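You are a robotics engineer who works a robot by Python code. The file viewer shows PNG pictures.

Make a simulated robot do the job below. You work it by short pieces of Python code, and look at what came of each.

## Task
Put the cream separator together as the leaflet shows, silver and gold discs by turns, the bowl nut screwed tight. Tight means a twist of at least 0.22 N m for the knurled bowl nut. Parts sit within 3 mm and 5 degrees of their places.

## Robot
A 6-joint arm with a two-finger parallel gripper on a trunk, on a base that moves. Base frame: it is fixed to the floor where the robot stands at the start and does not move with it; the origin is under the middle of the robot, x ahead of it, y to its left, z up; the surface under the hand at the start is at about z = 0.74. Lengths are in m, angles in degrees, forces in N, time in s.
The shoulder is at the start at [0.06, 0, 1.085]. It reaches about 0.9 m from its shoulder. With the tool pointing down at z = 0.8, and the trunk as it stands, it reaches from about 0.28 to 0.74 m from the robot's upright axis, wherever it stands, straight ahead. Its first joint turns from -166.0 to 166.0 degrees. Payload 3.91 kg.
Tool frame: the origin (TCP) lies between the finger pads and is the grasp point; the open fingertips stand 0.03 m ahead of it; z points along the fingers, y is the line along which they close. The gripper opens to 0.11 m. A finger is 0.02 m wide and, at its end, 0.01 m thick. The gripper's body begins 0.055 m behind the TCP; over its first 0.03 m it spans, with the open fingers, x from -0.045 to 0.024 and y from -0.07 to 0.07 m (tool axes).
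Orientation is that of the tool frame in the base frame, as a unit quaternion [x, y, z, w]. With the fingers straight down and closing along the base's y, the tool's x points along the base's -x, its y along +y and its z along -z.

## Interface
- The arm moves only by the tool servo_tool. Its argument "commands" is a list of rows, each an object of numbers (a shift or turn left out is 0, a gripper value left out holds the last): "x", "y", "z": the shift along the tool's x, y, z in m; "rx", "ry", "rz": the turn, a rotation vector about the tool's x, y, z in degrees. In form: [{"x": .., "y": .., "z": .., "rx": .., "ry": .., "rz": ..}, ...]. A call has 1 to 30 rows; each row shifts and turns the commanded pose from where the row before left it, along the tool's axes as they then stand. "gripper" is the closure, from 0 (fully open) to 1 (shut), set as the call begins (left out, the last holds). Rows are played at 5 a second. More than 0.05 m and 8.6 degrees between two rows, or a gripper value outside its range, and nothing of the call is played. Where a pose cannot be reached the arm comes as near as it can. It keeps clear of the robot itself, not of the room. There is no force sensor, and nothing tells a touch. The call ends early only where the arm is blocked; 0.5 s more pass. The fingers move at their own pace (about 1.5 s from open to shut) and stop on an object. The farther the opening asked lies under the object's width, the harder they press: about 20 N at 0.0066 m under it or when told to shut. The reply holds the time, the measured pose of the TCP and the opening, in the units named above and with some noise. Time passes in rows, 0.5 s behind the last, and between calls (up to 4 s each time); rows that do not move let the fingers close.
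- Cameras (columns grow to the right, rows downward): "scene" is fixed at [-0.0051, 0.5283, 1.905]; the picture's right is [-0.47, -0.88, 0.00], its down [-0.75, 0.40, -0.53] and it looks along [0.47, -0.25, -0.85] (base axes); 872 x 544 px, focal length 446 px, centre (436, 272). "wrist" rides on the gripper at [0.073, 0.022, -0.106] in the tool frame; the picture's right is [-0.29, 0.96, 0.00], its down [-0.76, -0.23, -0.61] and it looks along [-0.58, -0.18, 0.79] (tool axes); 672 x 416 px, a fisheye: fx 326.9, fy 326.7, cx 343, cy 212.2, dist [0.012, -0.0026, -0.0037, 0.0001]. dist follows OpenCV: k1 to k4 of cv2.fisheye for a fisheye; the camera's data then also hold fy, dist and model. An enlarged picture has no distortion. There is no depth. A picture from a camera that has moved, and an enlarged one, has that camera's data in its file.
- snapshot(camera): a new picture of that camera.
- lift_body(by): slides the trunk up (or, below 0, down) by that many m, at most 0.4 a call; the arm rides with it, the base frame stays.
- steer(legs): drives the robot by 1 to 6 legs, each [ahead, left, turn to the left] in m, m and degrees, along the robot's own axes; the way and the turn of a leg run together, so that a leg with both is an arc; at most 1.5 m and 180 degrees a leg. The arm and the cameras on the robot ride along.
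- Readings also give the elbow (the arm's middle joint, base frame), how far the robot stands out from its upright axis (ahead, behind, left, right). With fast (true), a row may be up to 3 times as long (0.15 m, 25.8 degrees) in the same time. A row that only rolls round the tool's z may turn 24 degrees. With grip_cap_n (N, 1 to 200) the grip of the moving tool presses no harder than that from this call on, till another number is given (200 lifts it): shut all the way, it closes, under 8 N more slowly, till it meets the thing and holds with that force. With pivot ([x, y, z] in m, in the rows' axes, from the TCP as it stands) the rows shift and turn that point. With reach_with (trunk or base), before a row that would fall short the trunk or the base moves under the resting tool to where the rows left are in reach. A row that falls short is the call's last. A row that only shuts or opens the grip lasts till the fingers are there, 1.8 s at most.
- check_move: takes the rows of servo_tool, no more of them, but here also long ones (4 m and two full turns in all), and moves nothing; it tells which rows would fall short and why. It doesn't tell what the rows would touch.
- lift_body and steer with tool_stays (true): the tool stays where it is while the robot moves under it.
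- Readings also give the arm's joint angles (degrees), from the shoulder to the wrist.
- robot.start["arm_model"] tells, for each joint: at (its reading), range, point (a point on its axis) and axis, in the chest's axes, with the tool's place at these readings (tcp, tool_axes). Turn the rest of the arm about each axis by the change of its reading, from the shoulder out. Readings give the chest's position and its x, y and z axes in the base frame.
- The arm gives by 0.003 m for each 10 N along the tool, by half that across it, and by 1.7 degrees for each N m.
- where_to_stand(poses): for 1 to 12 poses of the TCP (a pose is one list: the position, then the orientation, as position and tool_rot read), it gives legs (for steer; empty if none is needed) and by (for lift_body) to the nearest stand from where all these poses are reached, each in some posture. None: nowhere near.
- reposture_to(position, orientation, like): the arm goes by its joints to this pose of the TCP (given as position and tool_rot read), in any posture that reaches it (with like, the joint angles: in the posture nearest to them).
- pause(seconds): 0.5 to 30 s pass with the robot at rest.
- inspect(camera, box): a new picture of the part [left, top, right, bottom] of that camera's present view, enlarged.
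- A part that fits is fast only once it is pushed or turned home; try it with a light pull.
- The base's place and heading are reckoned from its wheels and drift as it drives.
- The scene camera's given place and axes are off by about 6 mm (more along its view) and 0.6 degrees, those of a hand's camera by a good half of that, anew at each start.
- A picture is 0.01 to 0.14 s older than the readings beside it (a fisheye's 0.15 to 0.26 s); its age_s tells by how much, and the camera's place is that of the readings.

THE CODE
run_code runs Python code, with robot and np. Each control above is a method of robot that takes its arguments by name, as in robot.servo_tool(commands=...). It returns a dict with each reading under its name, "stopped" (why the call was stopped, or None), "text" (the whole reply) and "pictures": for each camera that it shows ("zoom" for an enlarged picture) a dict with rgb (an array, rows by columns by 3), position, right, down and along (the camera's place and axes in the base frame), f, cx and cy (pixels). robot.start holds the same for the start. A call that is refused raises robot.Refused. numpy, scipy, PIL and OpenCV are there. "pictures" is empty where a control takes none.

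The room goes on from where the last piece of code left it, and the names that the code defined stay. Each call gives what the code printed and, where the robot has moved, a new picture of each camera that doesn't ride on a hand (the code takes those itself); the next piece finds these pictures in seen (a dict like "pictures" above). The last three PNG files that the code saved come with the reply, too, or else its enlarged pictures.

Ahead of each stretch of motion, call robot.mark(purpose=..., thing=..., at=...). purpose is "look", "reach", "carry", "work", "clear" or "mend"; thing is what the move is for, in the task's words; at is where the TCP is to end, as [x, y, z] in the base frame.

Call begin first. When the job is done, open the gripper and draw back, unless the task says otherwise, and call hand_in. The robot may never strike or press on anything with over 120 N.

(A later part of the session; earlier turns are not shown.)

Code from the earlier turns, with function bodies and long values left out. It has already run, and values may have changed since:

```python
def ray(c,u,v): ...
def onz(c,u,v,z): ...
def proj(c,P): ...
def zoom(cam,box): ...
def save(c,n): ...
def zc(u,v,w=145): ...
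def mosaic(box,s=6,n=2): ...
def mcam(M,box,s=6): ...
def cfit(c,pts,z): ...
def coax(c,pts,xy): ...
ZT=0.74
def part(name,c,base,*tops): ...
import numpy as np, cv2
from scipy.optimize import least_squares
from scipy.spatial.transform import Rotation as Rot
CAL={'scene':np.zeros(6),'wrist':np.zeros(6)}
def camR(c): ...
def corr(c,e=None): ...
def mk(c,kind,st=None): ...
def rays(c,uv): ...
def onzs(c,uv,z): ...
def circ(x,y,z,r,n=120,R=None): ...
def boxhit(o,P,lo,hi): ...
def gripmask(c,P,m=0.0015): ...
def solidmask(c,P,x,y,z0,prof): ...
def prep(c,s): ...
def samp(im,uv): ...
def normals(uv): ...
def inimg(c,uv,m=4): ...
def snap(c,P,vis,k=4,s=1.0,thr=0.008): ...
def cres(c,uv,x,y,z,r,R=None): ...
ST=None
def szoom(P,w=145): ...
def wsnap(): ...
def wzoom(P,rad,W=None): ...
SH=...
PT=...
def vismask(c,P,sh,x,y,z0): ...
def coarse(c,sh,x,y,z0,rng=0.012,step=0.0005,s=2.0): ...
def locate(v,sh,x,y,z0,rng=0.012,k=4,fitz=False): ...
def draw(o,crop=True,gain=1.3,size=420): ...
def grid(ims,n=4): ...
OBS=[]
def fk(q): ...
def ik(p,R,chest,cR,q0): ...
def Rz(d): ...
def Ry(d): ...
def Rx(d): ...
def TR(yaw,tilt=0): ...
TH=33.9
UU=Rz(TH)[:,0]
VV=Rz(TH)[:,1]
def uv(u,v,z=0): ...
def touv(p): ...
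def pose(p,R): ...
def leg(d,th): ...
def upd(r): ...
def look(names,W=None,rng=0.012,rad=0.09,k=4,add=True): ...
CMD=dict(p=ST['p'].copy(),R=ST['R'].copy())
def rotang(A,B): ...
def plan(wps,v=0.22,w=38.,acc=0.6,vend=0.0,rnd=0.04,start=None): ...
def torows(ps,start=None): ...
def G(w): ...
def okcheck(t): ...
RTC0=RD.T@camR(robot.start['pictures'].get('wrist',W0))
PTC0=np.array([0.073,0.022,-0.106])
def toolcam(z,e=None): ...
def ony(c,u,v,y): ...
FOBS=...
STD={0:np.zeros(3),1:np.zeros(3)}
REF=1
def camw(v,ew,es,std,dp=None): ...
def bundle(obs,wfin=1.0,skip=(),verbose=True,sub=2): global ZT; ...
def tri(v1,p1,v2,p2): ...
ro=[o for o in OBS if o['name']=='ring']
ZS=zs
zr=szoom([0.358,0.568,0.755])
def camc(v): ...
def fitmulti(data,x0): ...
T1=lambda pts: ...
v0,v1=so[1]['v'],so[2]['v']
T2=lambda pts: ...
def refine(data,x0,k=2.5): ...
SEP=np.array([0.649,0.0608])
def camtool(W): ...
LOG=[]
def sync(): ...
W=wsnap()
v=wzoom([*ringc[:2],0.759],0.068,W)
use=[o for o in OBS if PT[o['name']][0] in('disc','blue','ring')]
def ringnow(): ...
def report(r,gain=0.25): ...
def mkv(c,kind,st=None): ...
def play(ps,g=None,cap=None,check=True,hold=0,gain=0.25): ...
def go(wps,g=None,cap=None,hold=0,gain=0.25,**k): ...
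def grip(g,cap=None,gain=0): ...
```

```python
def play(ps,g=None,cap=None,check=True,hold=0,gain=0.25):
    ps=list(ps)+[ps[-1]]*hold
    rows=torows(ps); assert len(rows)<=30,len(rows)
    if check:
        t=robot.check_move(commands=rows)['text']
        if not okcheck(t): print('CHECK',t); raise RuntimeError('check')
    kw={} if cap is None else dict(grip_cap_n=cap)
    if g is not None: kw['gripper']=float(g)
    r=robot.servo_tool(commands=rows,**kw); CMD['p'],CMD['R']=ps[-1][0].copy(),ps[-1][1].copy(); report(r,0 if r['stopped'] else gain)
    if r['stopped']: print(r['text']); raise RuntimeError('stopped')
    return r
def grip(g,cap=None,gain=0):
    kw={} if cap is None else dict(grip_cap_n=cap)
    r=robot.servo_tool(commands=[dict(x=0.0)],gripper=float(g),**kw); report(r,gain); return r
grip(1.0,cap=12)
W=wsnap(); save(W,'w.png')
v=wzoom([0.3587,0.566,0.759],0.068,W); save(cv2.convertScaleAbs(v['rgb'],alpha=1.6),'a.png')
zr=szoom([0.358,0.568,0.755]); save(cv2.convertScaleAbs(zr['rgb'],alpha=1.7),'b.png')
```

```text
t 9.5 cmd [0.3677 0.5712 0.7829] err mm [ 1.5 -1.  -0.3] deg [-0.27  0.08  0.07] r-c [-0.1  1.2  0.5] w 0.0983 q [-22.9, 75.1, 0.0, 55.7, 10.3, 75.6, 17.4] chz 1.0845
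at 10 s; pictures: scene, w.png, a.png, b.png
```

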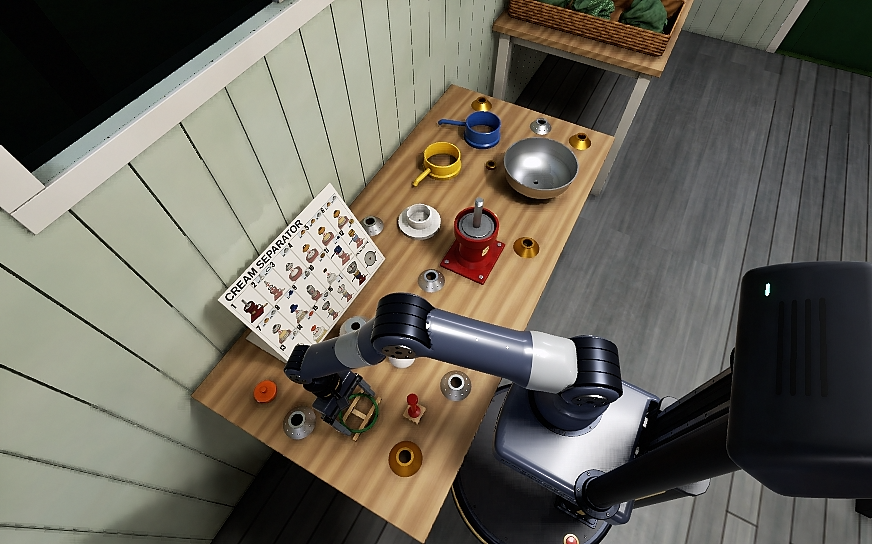

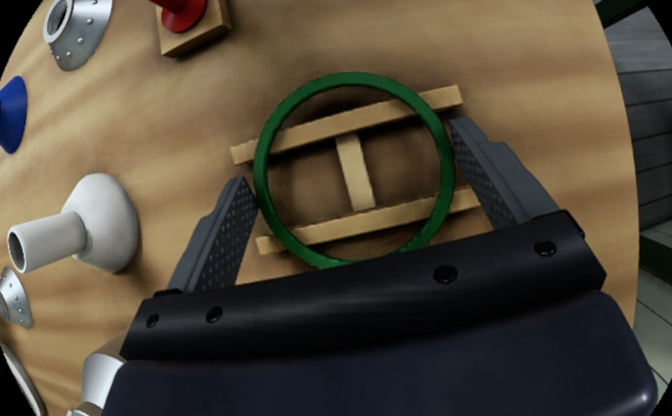

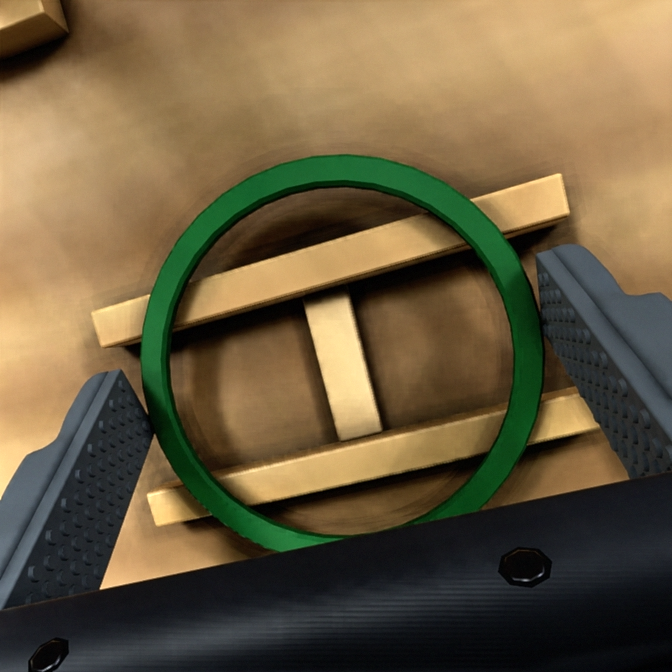

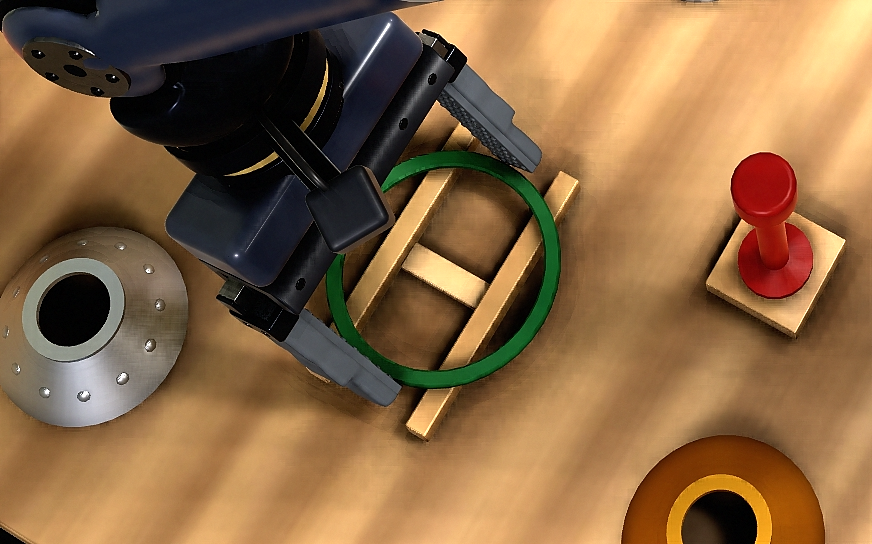

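```python
def handfit(v,circs,ctr,R0=None,tilt=True,k=6,prof=None,rng=0.0):
    """circles (z,r) on a common axis; returns centre (world), tilt"""
    c=corr(v); R0=np.eye(3) if R0 is None else R0; p=np.r_[ctr,0,0]
    if rng: p[:2]=coarse(c,dict(c=circs,prof=prof or [(0,0),(0.001,0)]),*ctr,rng=rng)
    RR=lambda p:Rot.from_rotvec([p[3],p[4],0]).as_matrix()@R0
    for kk in(k*2,k,3):
        E=[];R=RR(p)
        for z,r in circs:
            P=circ(*(p[:3]+R[:,2]*z),r,160,R); m=gripmask(c,P)
            if prof is not None: m&=solidmask(c,P,p[0],p[1],p[2],prof)
            E.append(snap(c,P,m,kk))
        f=lambda p:np.r_[np.concatenate([cres(c,e,*(p[:3]+RR(p)[:,2]*z),r,RR(p)) for e,(z,r) in zip(E,circs) if len(e)]),p[3:]*(3 if tilt else 1e4)]
        s=least_squares(f,p,loss='cauchy',f_scale=0.7,x_scale=[.001]*3+[.02]*2); p=s.x
    st=v['st']; loc=(p[:3]-st['p'])@st['R']
    print('  centre',p[:3],'tool mm',(loc*1e3).round(2),'tilt',np.degrees(p[3:]).round(2),'med',np.median(abs(s.fun)).round(2),len(s.fun))
    return dict(x=p[0],y=p[1],z=p[2],P=p[:3].copy(),R=RR(p),loc=loc,E=E,v=v,sh=dict(c=circs))
h=handfit(v,[(0,0.0494)],[0.3587,0.566,0.759])
c=toolcam(v); 
for p in[(200,565),(350,535),(500,506)]:
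    d=rays(c,p)[0]; print(c['position']+d*(-0.055-c['position'][2])/d[2])
RINGV=v; ringloc=h['loc']
Rr2=TR(TH,29.5)
def tcp_for(P,R,loc): return np.array(P)-R@loc
a=tcp_for([*SEP,1.04],Rr2,ringloc); b=tcp_for([*SEP,0.94],Rr2,ringloc)
robot.mark(purpose='carry',thing='sealing ring',at=tcp_for([*SEP,0.915],Rr2,ringloc).tolist())
p0=CMD['p']
go([(p0+[0,0,0.13],None,0.08),(a+0.07*VV+[0,0,0.012],Rr2,0.08),(a+[0,0,0.012],None,0.04),(b,None)],hold=2)
W=wsnap(); save(W,'w.png')
v=wzoom([*SEP,0.93],0.075,W); save(cv2.convertScaleAbs(v['rgb'],alpha=1.3),'a.png')
zr=szoom([*SEP,0.96]); save(cv2.convertScaleAbs(zr['rgb'],alpha=1.5),'b.png')
```

```text
centre [0.3602 0.5669 0.7587] tool mm [-3.67  0.6  25.47] tilt [-0.48  0.63] med 0.22 94
[ 0.0212 -0.0106 -0.055 ]
[ 0.021   0.0083 -0.055 ]
[ 0.0208  0.0256 -0.055 ]
t 15.0 cmd [0.6571 0.0655 0.964 ] err mm [ 0.5  1.6 -0.8] deg [-0.1  -0.21  0.01] r-c [-0.4  0.6 -0.2] w 0.0983 q [35.0, 62.2, 0.0, 46.8, -16.9, 95.2, -33.6] chz 1.0851
at 15 s; pictures: scene, w.png, a.png, b.png
```

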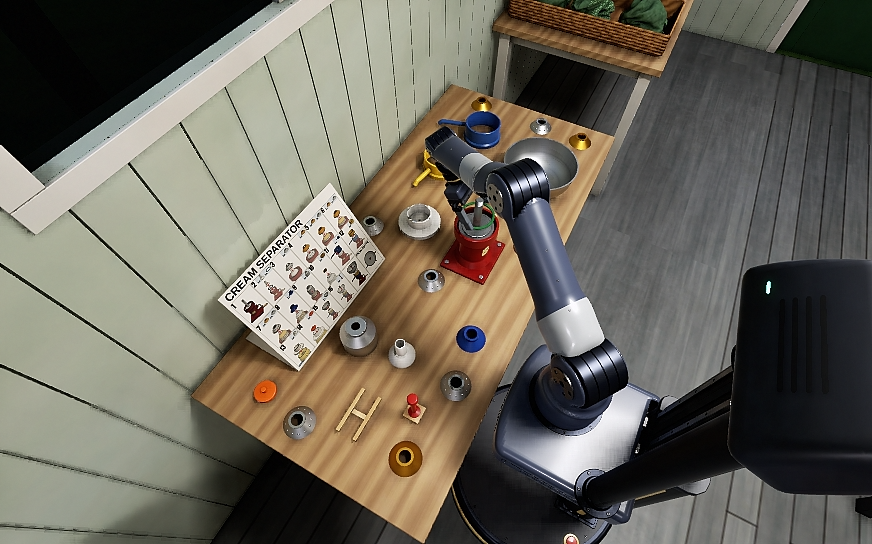

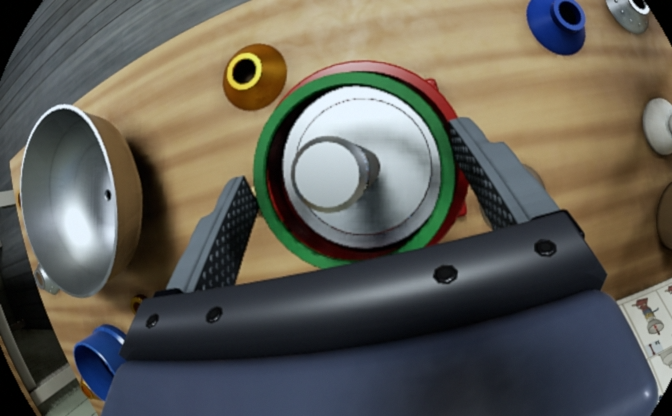

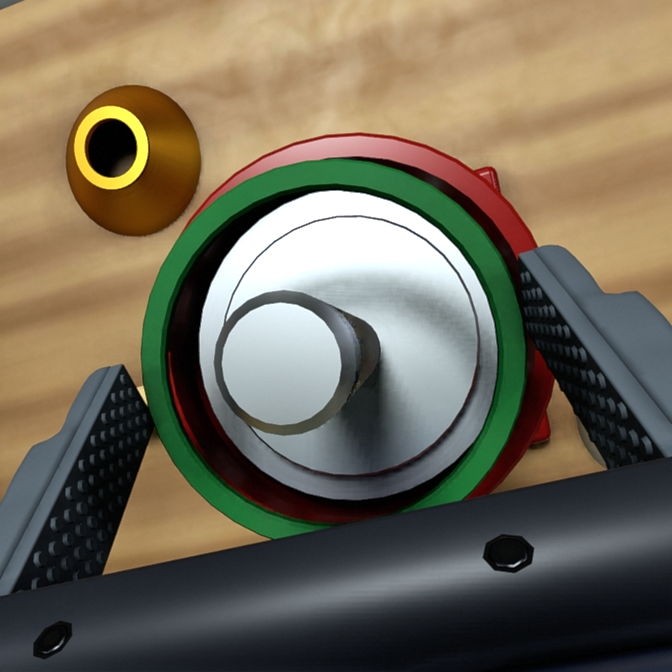

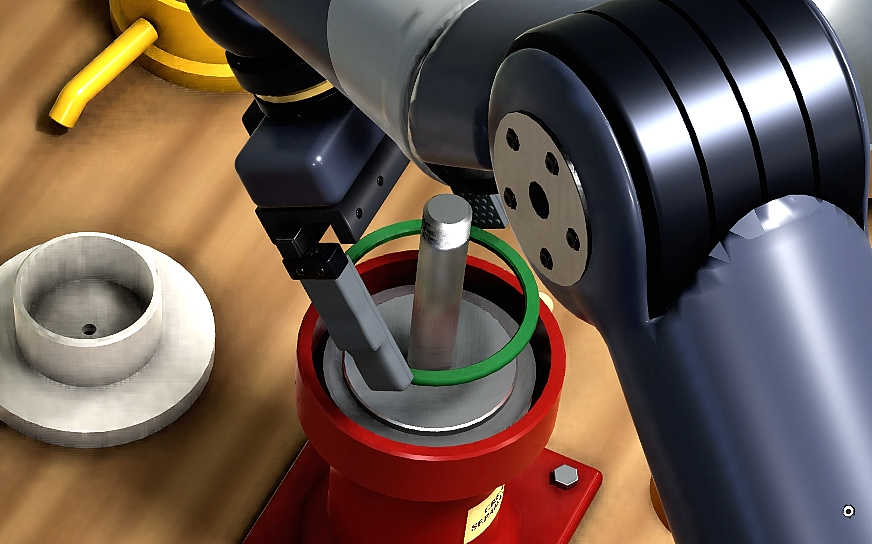

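```python
h=handfit(v,[(0,0.0494)],ST['p']+ST['R']@ringloc,k=3)
s1=handfit(v,[(0,0.051)],[*SEP,0.8936],tilt=False,k=3)
s2=handfit(v,[(0,0.041)],[*SEP,0.899],tilt=False,k=2)
s3=handfit(v,[(0,0.009)],[*SEP,1.006],tilt=False,k=5)
s4=handfit(v,[(0,0.011)],s3['P']-[0,0,0.002],tilt=False,k=2)
g2=locate(wzoom([*PT['gold2'][1:],0.755],0.06,W),'disc',*PT['gold2'][1:],ZT,rng=0.005,fitz=True); print(g2['x'],g2['y'],g2['z'],PT['gold2'])
save(grid([draw(o,size=500,gain=1) for o in(h,s1,s2,s3,s4,g2)],3),'a.png')
RV2=v
```

```text
centre [0.6483 0.0611 0.9392] tool mm [-3.31  1.05 26.42] tilt [-1.83 -1.19] med 0.23 97
  centre [0.6482 0.0591 0.8892] tool mm [-26.81  -0.57  70.53] tilt [0. 0.] med 0.77 77
  centre [0.6467 0.0612 0.8989] tool mm [-22.02   2.06  62.08] tilt [ 0. -0.] med 1.02 82
  centre [0.6479 0.0612 1.0113] tool mm [ 32.36   1.26 -36.28] tilt [ 0. -0.] med 1.08 61
  centre [0.648  0.061  1.0074] tool mm [ 30.52   1.07 -32.83] tilt [ 0. -0.] med 0.92 89
0.5928061537566993 -0.104351352502699 0.7432276859895741 ['disc', 0.5969326718037702, -0.10572784125473607]
at 15 s; pictures: a.png
```

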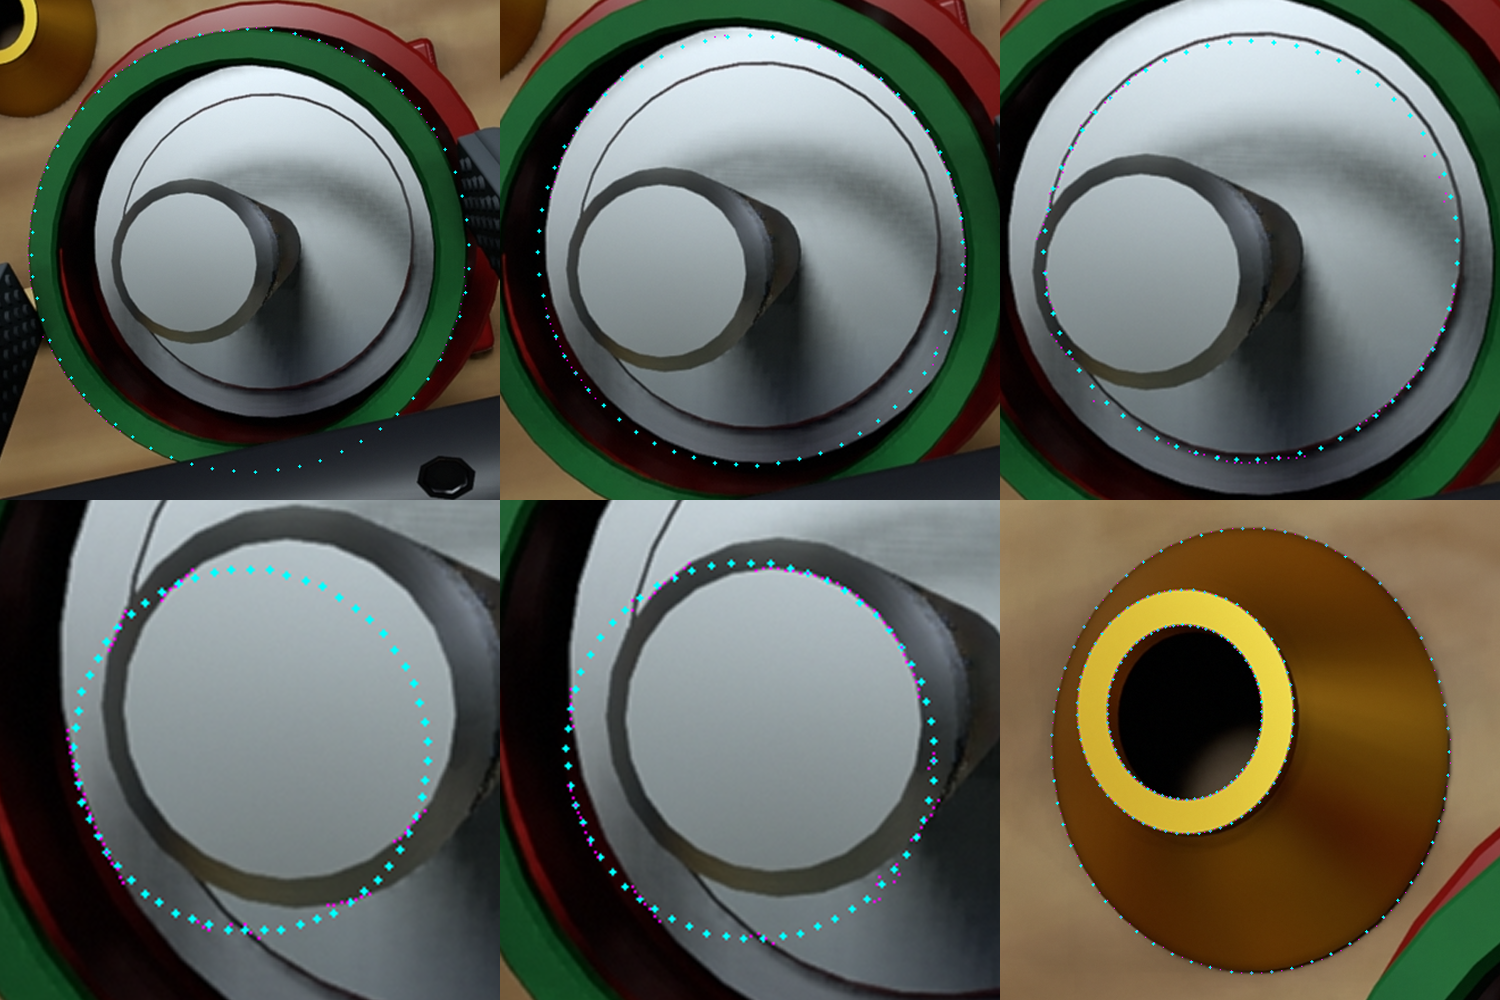

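```python
def byr(v,pts,r,z0):
    c=corr(v); z=least_squares(lambda z:cfit(c,pts,z[0])[3]-r,[z0]).x[0]; return cfit(c,pts,z)
i1=byr(v,[(220,365),(341,362),(281,302),(280,423)],0.009,1.0); i2=byr(v,[(355,216),(480,340),(350,476),(225,320)],0.0415,0.9); i3=byr(v,[(199,345),(345,190),(350,500)],0.051,0.9)
print(i1,i2,i3)
s3=handfit(v,[(0,0.009)],i1[:3],tilt=False,k=2)
s2=handfit(v,[(0,0.0415)],i2[:3],tilt=False,k=2)
s1=handfit(v,[(0,0.051)],i3[:3],tilt=False,k=2)
save(grid([draw(o,size=500,gain=1) for o in(s1,s2,s3)],3),'a.png')
```

```text
[0.6459 0.0612 1.005  0.009 ] [0.6454 0.0618 0.8976 0.0415] [0.646  0.0613 0.8915 0.051 ]
  centre [0.646  0.0613 1.0048] tool mm [ 30.53   2.41 -29.83] tilt [0. 0.] med 0.02 162
  centre [0.6455 0.0613 0.8953] tool mm [-22.98   2.79  65.67] tilt [0. 0.] med 0.28 153
  centre [0.6453 0.0614 0.893 ] tool mm [-24.02   2.93  67.74] tilt [0. 0.] med 0.25 98
at 15 s; pictures: a.png
```

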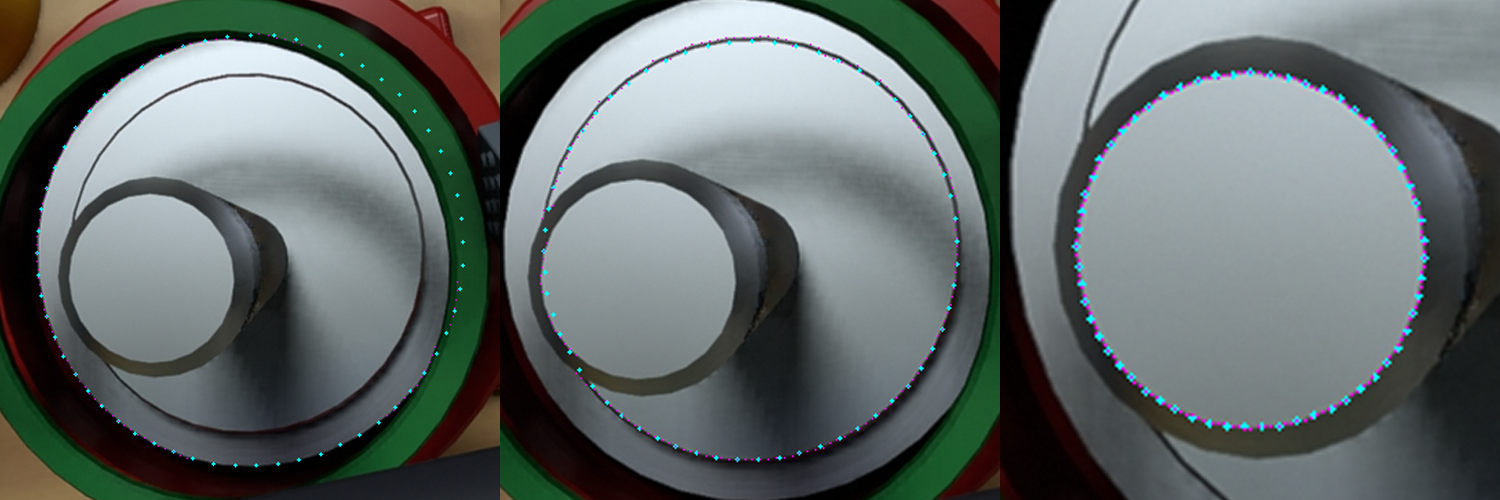

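```python
d=np.array([0.6456-0.6484,0.0613-0.0609,0]); p=CMD['p']+d
go([(p+[0,0,-0.008],None,0.005),([p[0],p[1],0.938],None)],v=0.06,hold=1)
W=wsnap(); v=wzoom([*SEP,0.91],0.075,W)
Rrel=Rot.from_rotvec(-np.radians(1.5)*VV).as_matrix()
h=handfit(v,[(0,0.0494)],ST['p']+ST['R']@ringloc,k=3,tilt=False)
s3=handfit(v,[(0,0.009)],[0.646,0.0613,1.0048],tilt=False,k=6)
s2=handfit(v,[(0,0.0415)],[0.6455,0.0613,0.896],tilt=False,k=3)
save(grid([draw(o,size=500,gain=1) for o in(h,s2,s3)],3),'a.png')
zr=szoom([*SEP,0.96]); save(cv2.convertScaleAbs(zr['rgb'],alpha=1.5),'b.png')
```

```text
t 16.1 cmd [0.6544 0.0663 0.938 ] err mm [2.4 0.9 0.7] deg [-0.04 -0.08 -0.06] r-c [0.7 1.1 1. ] w 0.0983 q [35.0, 63.9, 0.0, 48.0, -16.8, 92.4, -32.8] chz 1.0851 
  centre [0.6464 0.0613 0.914 ] tool mm [-3.11  0.46 26.06] tilt [-0.  0.] med 0.24 91
  centre [0.6458 0.06   1.0038] tool mm [ 42.13  -0.35 -51.63] tilt [0. 0.] med 0.24 162
  centre [0.645  0.0599 0.896 ] tool mm [-10.25   0.08  42.63] tilt [ 0. -0.] med 0.26 103
at 16 s; pictures: scene, a.png, b.png
```

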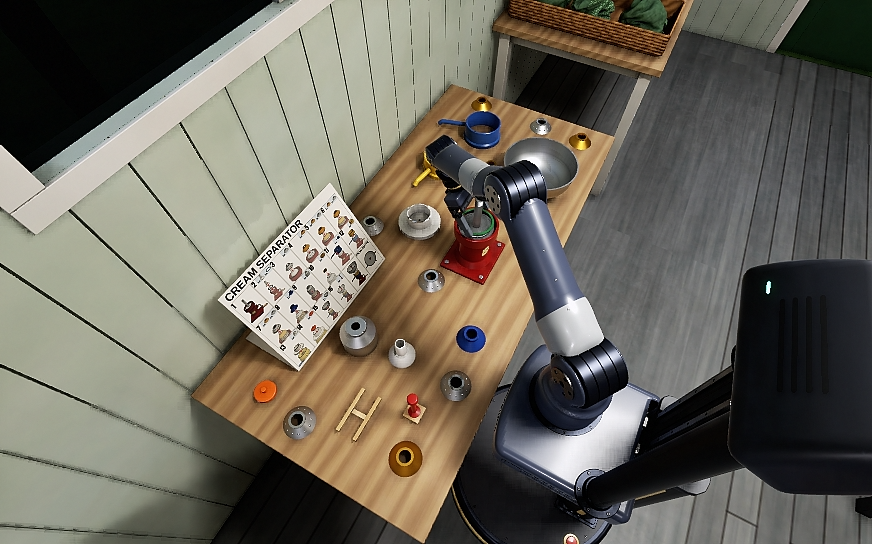

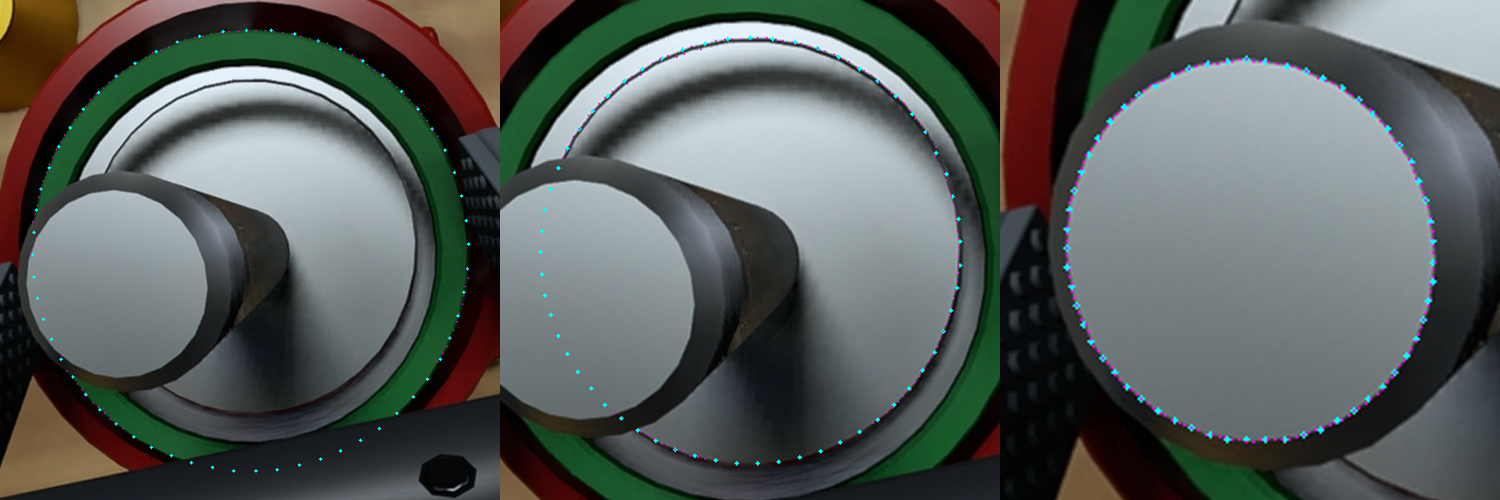

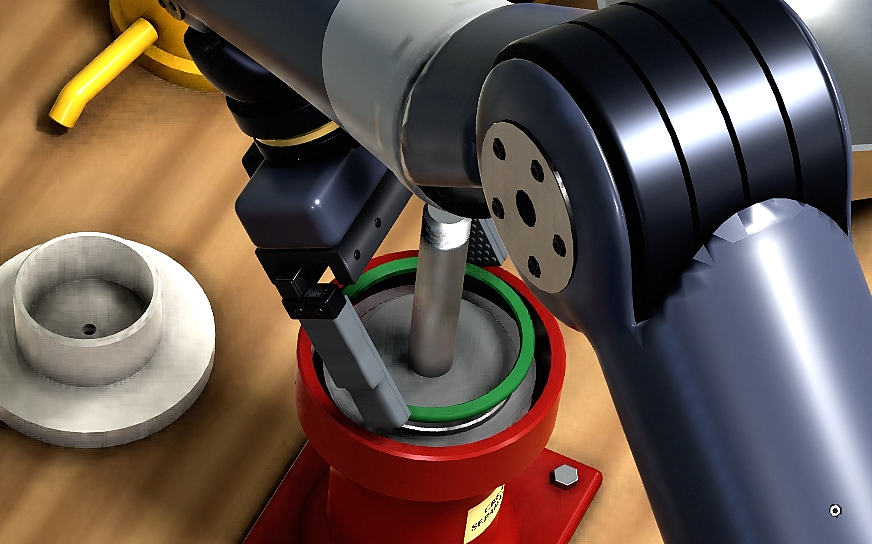

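```python
def ringerr():
    v=wzoom([*SEP,0.91],0.075)
    h=handfit(v,[(0,0.0494)],ST['p']+ST['R']@ringloc,k=3,tilt=False)
    s2=handfit(v,[(0,0.0415)],[0.645,0.06,0.896],tilt=False,k=4)
    e=(s2['P']-h['P'])[:2]; print('err',e*1e3); return e
go([(CMD['p']+[-0.0013,-0.0014,-0.0005],None)],hold=1,gain=0)
e=ringerr()
if np.linalg.norm(e)<0.0009:
    robot.mark(purpose='clear',thing='sealing ring',at=CMD['p'].tolist())
    grip(0.0)
    v=wzoom([*SEP,0.91],0.075); save(v,'a.png')
    zr=szoom([*SEP,0.96]); save(cv2.convertScaleAbs(zr['rgb'],alpha=1.5),'b.png')
```

```text
t 16.7 cmd [0.6537 0.0651 0.9377] err mm [ 1.9 -0.5  1.1] deg [-0.08 -0.06 -0.01] r-c [-1.1  1.1  1.1] w 0.0983 q [35.2, 63.7, 0.0, 48.5, -16.9, 92.1, -32.8] chz 1.0851 
  centre [0.6452 0.0599 0.9136] tool mm [-3.09  0.44 25.9 ] tilt [-0.  0.] med 0.27 89
  centre [0.6451 0.0599 0.896 ] tool mm [-11.69   0.49  41.24] tilt [ 0. -0.] med 0.25 99
err [-0.0576 -0.0134]
t 17.3 cmd [0.6537 0.0651 0.9377] err mm [1.6 0.2 0.9] deg [-0.03 -0.06  0.01] r-c [-0.6 -0.1 -0.1] w 0.11 q [35.2, 63.7, 0.0, 48.6, -16.9, 92.0, -32.8] chz 1.0851
at 17 s; pictures: scene, a.png, b.png
```

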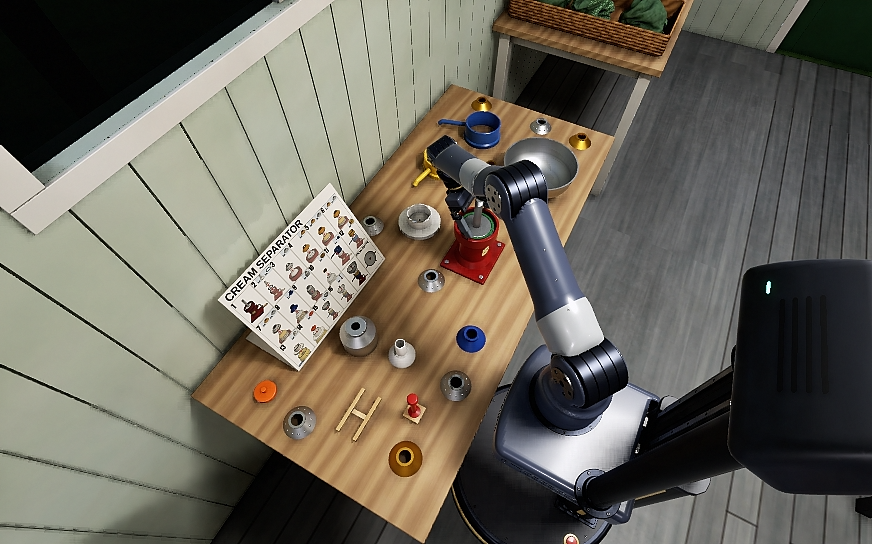

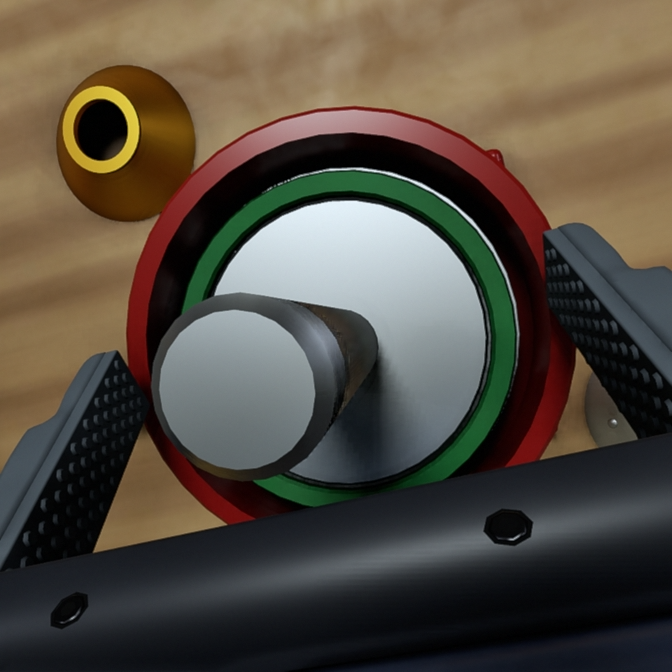

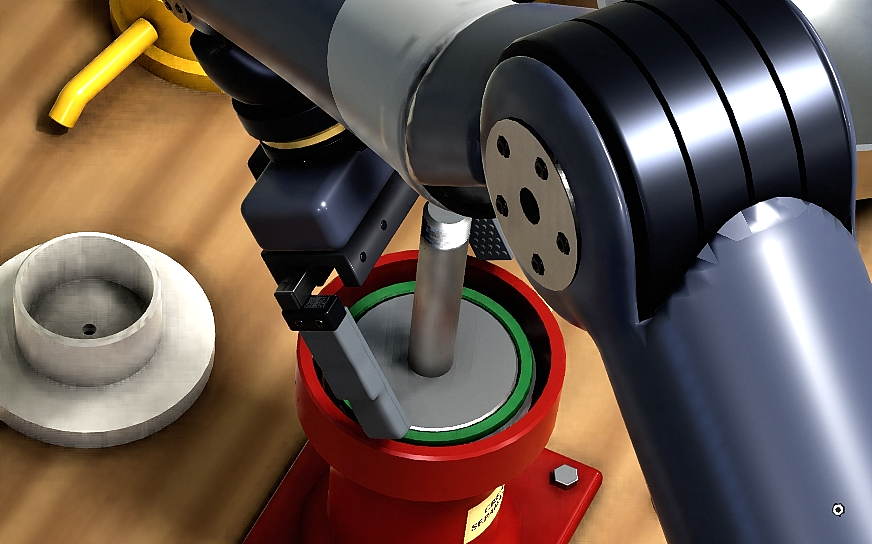

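```python
SEP=np.array([0.6465,0.0605])
dp=np.array([*PT['distr'][1:],0]); print(dp, ZT)
dp=np.array([0.4535,0.401,0]); Rd=TR(TH)
robot.mark(purpose='reach',thing='distributor',at=(dp+[0,0,ZT+0.070]).tolist())
p0=CMD['p']
go([(p0+[0,0,0.135]+0.004*UU,None,0.04),(dp+[0.02,-0.04,0.99],Rd,0.1),(dp+[0,0,ZT+0.12],Rd)],g=G(0.062),hold=2)
W=wsnap(); save(W,'w.png')
v=wzoom(dp+[0,0,ZT+0.05],0.06,W); save(v,'a.png'); DV=v
```

```text
[0.4546 0.4022 0.    ] 0.7426516434135203
t 21.8 cmd [0.4535 0.401  0.8627] err mm [-0.1 -1.7  0.9] deg [-0.02  0.2   0.16] r-c [-0.2  1.  -0.3] w 0.0619 q [-4.6, 46.3, 0.0, 97.7, 0.1, 36.2, 3.6] chz 1.0855
at 22 s; pictures: scene, w.png, a.png
```

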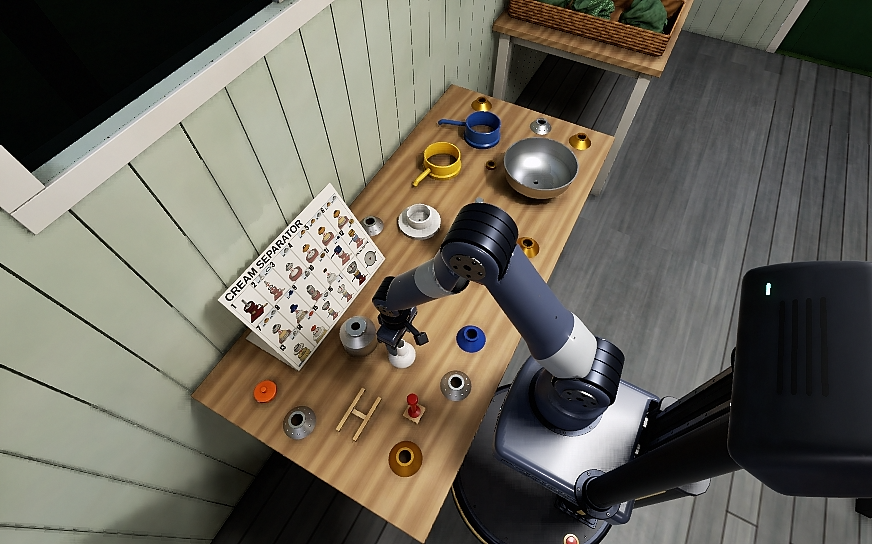

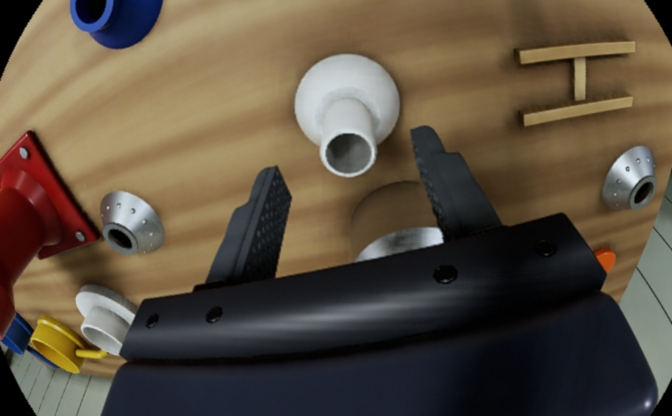

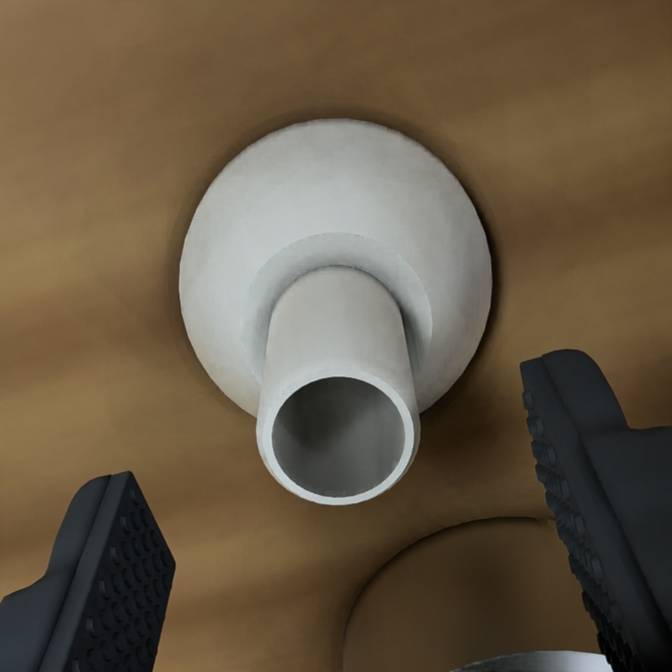

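```python
def fcorners(W):
    w=ST['w']; out=[];ims=[]
    for sg in(-1,1):
        P=ST['p']+ST['R']@np.array([0,sg*w/2,0.027]); z=wzoom(P,0.017,W); out.append(z); ims.append(cv2.convertScaleAbs(z['rgb'],alpha=2.2))
    save(np.hstack(ims),'c.png'); return out
FZ1=fcorners(W)
a=look(['silverC','silverB','blue'],W,rng=0.006,rad=0.06)
do=[o for o in OBS if o['name']=='distr']
print('tube in'); c=corr(DV); i0=cfit(c,[(272,437),(405,437),(338,377),(338,497)],0.82)
pp=refine([(DV,[(272,437),(405,437),(338,377),(338,497)]),(do[0]['v'],do[0]['E'][2]),(do[2]['v'],do[2]['E'][2])],i0)
for nm,pts in[('tube out top',[(262,437),(414,437),(338,370),(338,504)]),('shoulder',[(243,325),(432,325),(338,233),(270,265)]),('tube foot',[(338,266),(285,290),(390,290)]),('base',[(336,118),(250,148),(425,150)]),('base top',[(179,288),(493,280),(220,391),(455,385)])]:
    print(nm,coax(c,pts,pp[:2]))
```

```text
silverC [0.6279 0.2197] d mm [-1.8  1.3] 0.46 318
silverB [0.4125 0.7059] d mm [-0.1 -1.8] 0.49 210
blue [0.407 0.21 ] d mm [-0.8  1.9] 0.5 336
tube in
[0.4547 0.4004 0.8233 0.0119] 0.95 [0.4548 0.4003 0.8229 0.0119] 1.11
tube out top [0.4544 0.4016 0.8197 0.0134]
shoulder [0.4542 0.402  0.7674 0.021 ]
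tube foot [0.4543 0.4018 0.7695 0.0151]
base [0.4543 0.4017 0.7273 0.0361]
base top [0.4544 0.4017 0.7465 0.0376]
at 22 s; pictures: c.png
```

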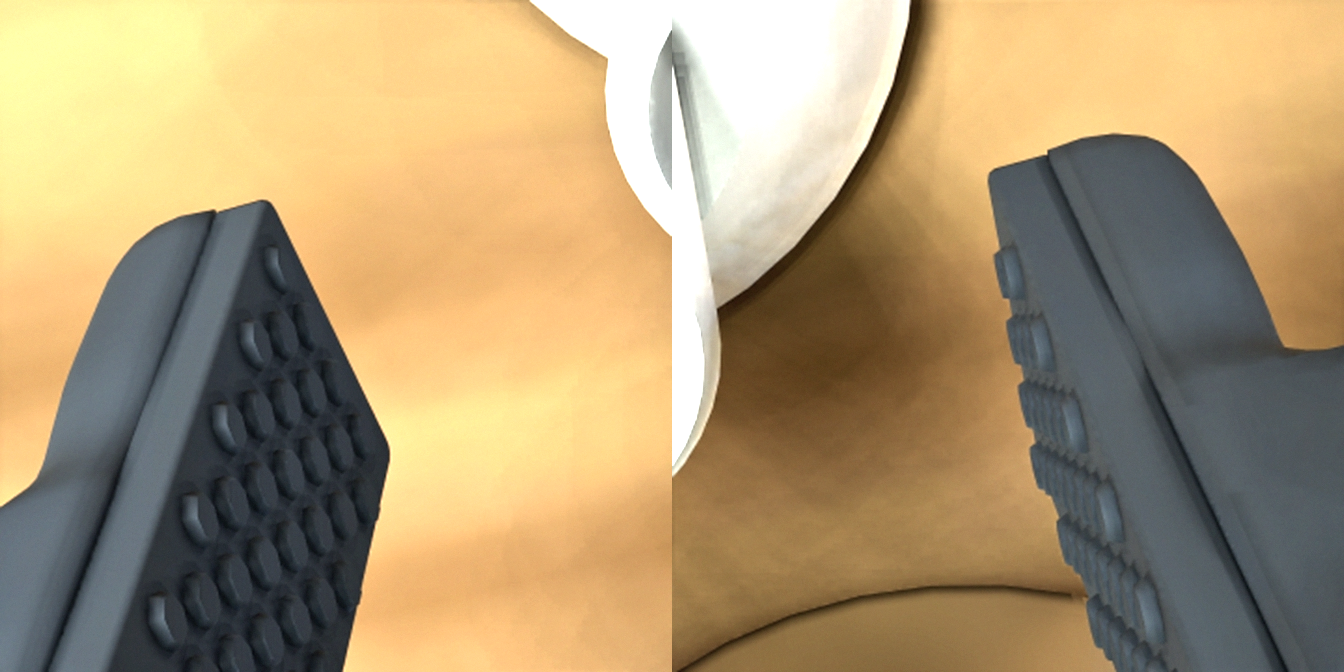

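```python
FOBS+=[(FZ1[0],(267,201),(0.0098,-1,0.0298),0.0619),(FZ1[0],(389,452),(-0.0098,-1,0.0298),0.0619),(FZ1[1],(318,173),(0.0098,1,0.0298),0.0619)]
def fres(x):
    return np.concatenate([(proj(toolcam(z,x[:6]),np.array([np.sign(fx)*x[7],sg*(w/2+x[6]),fz]))-p)*1200/z['f'] for z,p,(fx,sg,fz),w in FOBS])
s=least_squares(lambda x:np.r_[fres(x),x[3:6]/0.01],np.r_[CAL['wrist'],0.0005,0.0098],x_scale=0.001)
print(s.x*1e3,np.sqrt(np.diag(np.linalg.inv(s.jac.T@s.jac)))*1e3,s.fun.round(1))
print(toolcam(FZ1[0],s.x[:6])['position'],toolcam(FZ1[0])['position'])
```

```text
[-2.0688 -0.3462  3.5391 -1.4666  1.7352 -1.821   0.752   9.6414] [0.8328 1.1892 0.632  7.798  4.9546 1.8962 0.1925 0.0746] [ 0.2 -0.5  0.2  0.4  0.3  0.3 -0.  -0.6 -0.1 -0.3 -0.2  0.4 -0.2  0.2 -0.1  0.2 -0.2]
[ 0.0718  0.0195 -0.103 ] [ 0.073   0.0202 -0.1069]
at 22 s; pictures: none, as the robot has not moved
```

```python
FOBS[:]=[(z,p,(np.sign(fx)*0.00965,sg,fz),w) for z,p,(fx,sg,fz),w in FOBS]
CAL['wrist']=s.x[:6].copy()
import inspect as _i
def bundle(obs,wfin=1.0,skip=(),verbose=True,sub=3,psig={}):
    names=sorted({o['name'] for o in obs}); shp=sorted({PT[n][0] for n in names}); poses=sorted({o['v']['st']['t'] for o in obs if o['v']['kind']=='wrist'})
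    stds=sorted({o['v']['st']['stand'] for o in obs if o['v']['kind']=='wrist'}-{REF})
    x0=[];ix={}
    def add(k,v): ix[k]=slice(len(x0),len(x0)+len(v)); x0.extend(v)
    add('w',CAL['wrist']);add('s',CAL['scene']);add('zt',[ZT]);add('fd',[0.00075])
    for s in stds: add(('std',s),STD[s])
    for n in names: add(n,PT[n][1:3])
    for s in shp: add(('sh',s),np.ravel(SH[s]['c']))
    for t in poses: add(('p',t),np.zeros(6))
    x0=np.array(x0); memo={}
    def one(i,o,x):
        v=o['v']; n=o['name']; wr=v['kind']=='wrist'
        parts=[x[ix['w']] if wr else x[ix['s']],x[ix['zt']],x[ix[n]],x[ix[('sh',PT[n][0])]]]
        if wr:
            parts.append(x[ix[('p',v['st']['t'])]])
            if v['st']['stand']!=REF: parts.append(x[ix[('std',v['st']['stand'])]])
        key=(i,np.concatenate(parts).tobytes())
        if key not in memo:
            std={REF:np.zeros(3),**{s:x[ix[('std',s)]] for s in stds}}
            c=camw(v,x[ix['w']],x[ix['s']],std,x[ix[('p',v['st']['t'])]] if wr else None); cs=x[ix[('sh',PT[n][0])]].reshape(-1,2); xy=x[ix[n]]
            memo[key]=np.concatenate([cres(c,e[::sub],xy[0],xy[1],x[ix['zt']][0]+z,rr) for j,(e,(z,rr)) in enumerate(zip(o['E'],cs)) if len(e) and (PT[n][0],j) not in skip])
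        return memo[key]
    def f(x,per=False):
        out=[one(i,o,x) for i,o in enumerate(obs)]; pr=[]
        if per: return out
        out=[np.sign(r)*np.sqrt(2*0.49*np.log1p(r*r/0.49/2)*2)/2.0 for r in out]
        pr.append(wfin*fres(np.r_[x[ix['w']],x[ix['fd']],0.00965])/0.7)
        pr.append(x[ix['w']]/np.r_[[0.003]*3,[0.006]*3]);pr.append(x[ix['s']]/np.r_[[0.01]*3,[0.015]*3]);pr.append((x[ix['fd']]-0.0007)/0.001)
        for t in poses: pr.append(x[ix[('p',t)]]/np.r_[[0.0009]*3,[0.002]*3]/psig.get(t,1))
        for s in shp: pr.append((x[ix[('sh',s)]]-x0[ix[('sh',s)]])/0.01)
        if 'disc' in shp: pr.append([(x[ix[('sh','disc')]][0]-0.0005)/0.0001])
        return np.concatenate(out+pr)
    s=least_squares(f,x0,x_scale=0.001,max_nfev=25); x=s.x; sd=np.sqrt(np.diag(np.linalg.pinv(s.jac.T@s.jac)))
    if verbose:
        for k in ix:
            if k in('w','s','zt','fd') or isinstance(k,tuple): print(k,(x[ix[k]]*1e3).round(2),'+-',(sd[ix[k]]*1e3).round(2) if k[0]!='p' else '')
        print([(o['name'],o['v']['kind'][0],round(float(np.median(abs(r))),2)) for o,r in zip(obs,f(x,True))])
        print('fingers',fres(np.r_[x[ix['w']],x[ix['fd']],0.00965]).round(1),toolcam(FZ1[0],x[ix['w']])['position'])
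    def apply():
        global ZT
        CAL['wrist']=x[ix['w']].copy();CAL['scene']=x[ix['s']].copy();ZT=float(x[ix['zt']][0])
        for s_ in stds: STD[s_]=x[ix[('std',s_)]].copy()
        for n in names: PT[n][1:3]=x[ix[n]].tolist()
        for s_ in shp: SH[s_]['c']=x[ix[('sh',s_)]].reshape(-1,2).tolist()
    return apply
g2['name']='gold2'; OBS.append(g2)
use=[o for o in OBS if PT[o['name']][0] in('disc','blue','hood')]
ap=bundle(use,psig={5.4:4,2.1:1.5})
```

```text
w [-1.47  0.24  3.35  2.2  -1.91 -2.98] +- [0.2  0.2  0.34 1.24 1.22 0.68]
s [-9.07  2.6   8.73  4.45  1.46  5.45] +- [1.64 1.31 2.28 0.94 1.26 1.33]
zt [739.67] +- [1.11]
fd [0.84] +- [0.11]
('std', 0) [ 0.79  3.24 -7.46] +- [1.33 1.49 2.43]
('sh', 'blue') [ 0.53 41.28 34.68 20.97 34.87 14.98] +- [0.25 0.11 0.23 0.06 0.23 0.05]
('sh', 'disc') [ 0.5  41.42 26.75 20.98 26.85 15.02] +- [0.1  0.1  0.13 0.05 0.13 0.04]
('sh', 'hood') [93.42 27.43 94.52 11.47 59.46 48.47] +- [0.32 0.09 0.33 0.07 0.3  0.13]
('p', 0.0) [ 0.   -0.28  0.36  0.33  0.37  0.28] +- 
('p', 2.1) [ 2.11 -1.43  0.05  0.89 -1.63  0.92] +- 
('p', 5.4) [ 0.79  1.36  0.68 -1.8  -2.15 -0.7 ] +- 
('p', 15.0) [-0.45  0.68  0.56 -1.62 -0.91 -0.76] +- 
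('p', 21.8) [-0.55  0.46 -1.34  1.45  0.2   0.56] +- 
[('gold1', 's', 0.12), ('silverA', 's', 0.2), ('silverB', 's', 0.17), ('blue', 's', 0.14), ('hood', 's', 0.17), ('silverC', 's', 0.19), ('silverD', 's', 0.21), ('gold3', 's', 0.13), ('silverE', 's', 0.2), ('gold2', 'w', 0.31), ('silverC', 'w', 0.13), ('blue', 'w', 0.15), ('hood', 'w', 0.16), ('silverB', 'w', 0.25), ('gold2', 'w', 0.27), ('silverC', 'w', 0.13), ('blue', 'w', 0.11), ('hood', 'w', 0.14), ('silverA', 'w', 0.2), ('gold1', 'w', 0.17), ('gold4', 's', 0.14), ('gold1', 'w', 0.14), ('silverA', 'w', 0.28), ('blue', 'w', 0.27), ('silverC', 'w', 0.15), ('silverB', 'w', 0.17), ('blue', 'w', 0.14), ('gold2', 'w', 0.17)]
fingers [ 0.6 -0.6  0.4  0.4  0.1  0.2  0.2 -0.5 -0.4 -0.2 -0.5  0.6 -0.3  0.1] [ 0.0713  0.0199 -0.1035]
at 22 s; pictures: none, as the robot has not moved
```

```python
ap()
SH['disc']['c']=[[0.0005,0.04145],[0.0268,0.021],[0.0268,0.015]]
SH['blue']['c']=[[0.0005,0.0414],[0.0348,0.021],[0.0348,0.015]]
print({k:np.round(v[1:],4).tolist() for k,v in PT.items()})
c=corr(DV)
i0=byr(DV,[(272,437),(405,437),(338,377),(338,497)],0.012,0.82); print(i0)
for z in(0.741,0.745,0.748): print(cfit(c,[(179,288),(493,280),(220,391),(455,385)],z),cfit(c,[(336,118),(250,148),(425,150)],z))
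h=handfit(DV,[(0,0.012)],i0[:3],tilt=False,k=2)
for nm,pts in[('tube out top',[(262,437),(414,437),(338,370),(338,504)]),('shoulder',[(243,325),(432,325),(338,233),(270,265)]),('base top',[(179,288),(493,280),(220,391),(455,385)])]:
    print(nm,coax(c,pts,h['P'][:2]))
o=do[0]; print('scene',coax(corr(o['v']),o['E'][2],cfit(corr(o['v']),o['E'][0],0.741)[:2]))
# spindle again with the new fit
for vv_,ini in((RV2,[0.646,0.0613,1.002]),):
    a1=byr(vv_,[(220,365),(341,362),(281,302),(280,423)],0.009,1.0); a2=byr(vv_,[(199,345),(345,190),(350,500)],0.051,0.9)
    handfit(vv_,[(0,0.009)],a1[:3],tilt=False,k=2);handfit(vv_,[(0,0.051)],a2[:3],tilt=False,k=2)
print('housing inner');refine([(ZS,T1([(258,680),(789,700),(520,898),(470,484),(340,836),(720,822),(680,533)])),(v0,[(181,330),(553,318),(368,199),(260,234),(480,230)]),(v1,T2([(920,290),(1227,395),(1030,249),(1150,463),(1150,294)]))],[0.65,0.06,0.9,0.057])
print('platform');refine([(ZS,T1([(331,700),(710,712),(520,857),(450,564),(400,823),(650,815)])),(v0,[(235,320),(495,320),(365,229),(290,408),(450,402)]),(v1,T2([(976,310),(1195,385),(1050,273),(1130,431)]))],[0.65,0.06,0.9,0.041])
print('spindle top');refine([(ZS,T1([(511,371),(603,374),(558,339),(556,404)])),(v1,T2([(858,530),(911,549),(880,523),(888,557)]))],[0.65,0.06,1.0,0.009])
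```

```text
{'gold1': [0.211, 0.5093], 'silverA': [0.3111, 0.3125], 'silverB': [0.415, 0.7079], 'blue': [0.4072, 0.2094], 'distr': [0.4546, 0.4022], 'hood': [0.5476, 0.484], 'ring': [0.3587, 0.566], 'silverC': [0.6289, 0.2183], 'silverD': [0.9078, 0.295], 'gold2': [0.5942, -0.105], 'gold3': [1.262, -0.3444], 'silverE': [1.0429, -0.4781], 'gold4': [0.9042, -0.56], 'sep': [0.6508, 0.0613]}
[0.457  0.4025 0.8141 0.012 ]
[0.4568 0.4025 0.741  0.038 ] [0.4509 0.4006 0.741  0.0336]
[0.4555 0.4021 0.745  0.0373] [0.4497 0.4002 0.745  0.033 ]
[0.4545 0.4017 0.748  0.0368] [0.4488 0.3998 0.748  0.0325]
  centre [0.4569 0.4024 0.8143] tool mm [-3.86 -0.4  48.53] tilt [-0. -0.] med 0.01 162
tube out top [0.4569 0.4024 0.8147 0.0135]
shoulder [0.4567 0.4029 0.7619 0.0212]
base top [0.4568 0.4025 0.7409 0.038 ]
scene [0.454  0.401  0.8206 0.0116]
  centre [0.646  0.0609 1.001 ] tool mm [ 28.88   2.06 -26.48] tilt [-0.  0.] med 0.02 162
  centre [0.6456 0.0608 0.8893] tool mm [-25.73   2.36  70.98] tilt [0. 0.] med 0.24 102
housing inner
[0.6471 0.0611 0.9026 0.0566] 0.83 [0.647  0.0608 0.9025 0.0567] 0.34
platform
[0.6462 0.0617 0.8975 0.0407] 1.08 [0.646  0.062  0.8974 0.0409] 0.72
spindle top
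[0.6469 0.0628 1.0037 0.0083] 0.75 [0.6453 0.0633 1.0054 0.0089] 0.4
at 22 s; pictures: none, as the robot has not moved
```

```python
SEP=np.array([0.6462,0.0609])
go([([0.455,0.4018,0.810],TR(TH))],v=0.12)
grip(1.0,cap=20)
W=wsnap(); v=wzoom([0.455,0.4018,0.79],0.055,W); save(v,'a.png'); DV2=v
zr=szoom([0.455,0.4018,0.79]); save(cv2.convertScaleAbs(zr['rgb'],alpha=1.2),'b.png'); DS2=zr
```

```text
t 23.0 cmd [0.455  0.4018 0.81  ] err mm [ 2.  -0.3 -0.5] deg [-0.03  0.22  0.13] r-c [ 1.6 -0.5  0.7] w 0.0619 q [-4.6, 54.3, 0.0, 95.8, 0.1, 30.1, 3.6] chz 1.0855 
t 24.0 cmd [0.4555 0.4017 0.8099] err mm [ 0.3 -1.  -0.2] deg [0.12 0.05 0.12] r-c [-0.5 -0.9 -1.7] w 0.0276 q [-4.5, 54.2, 0.0, 96.1, 0.3, 29.6, 3.4] chz 1.0855
at 24 s; pictures: scene, a.png, b.png
```

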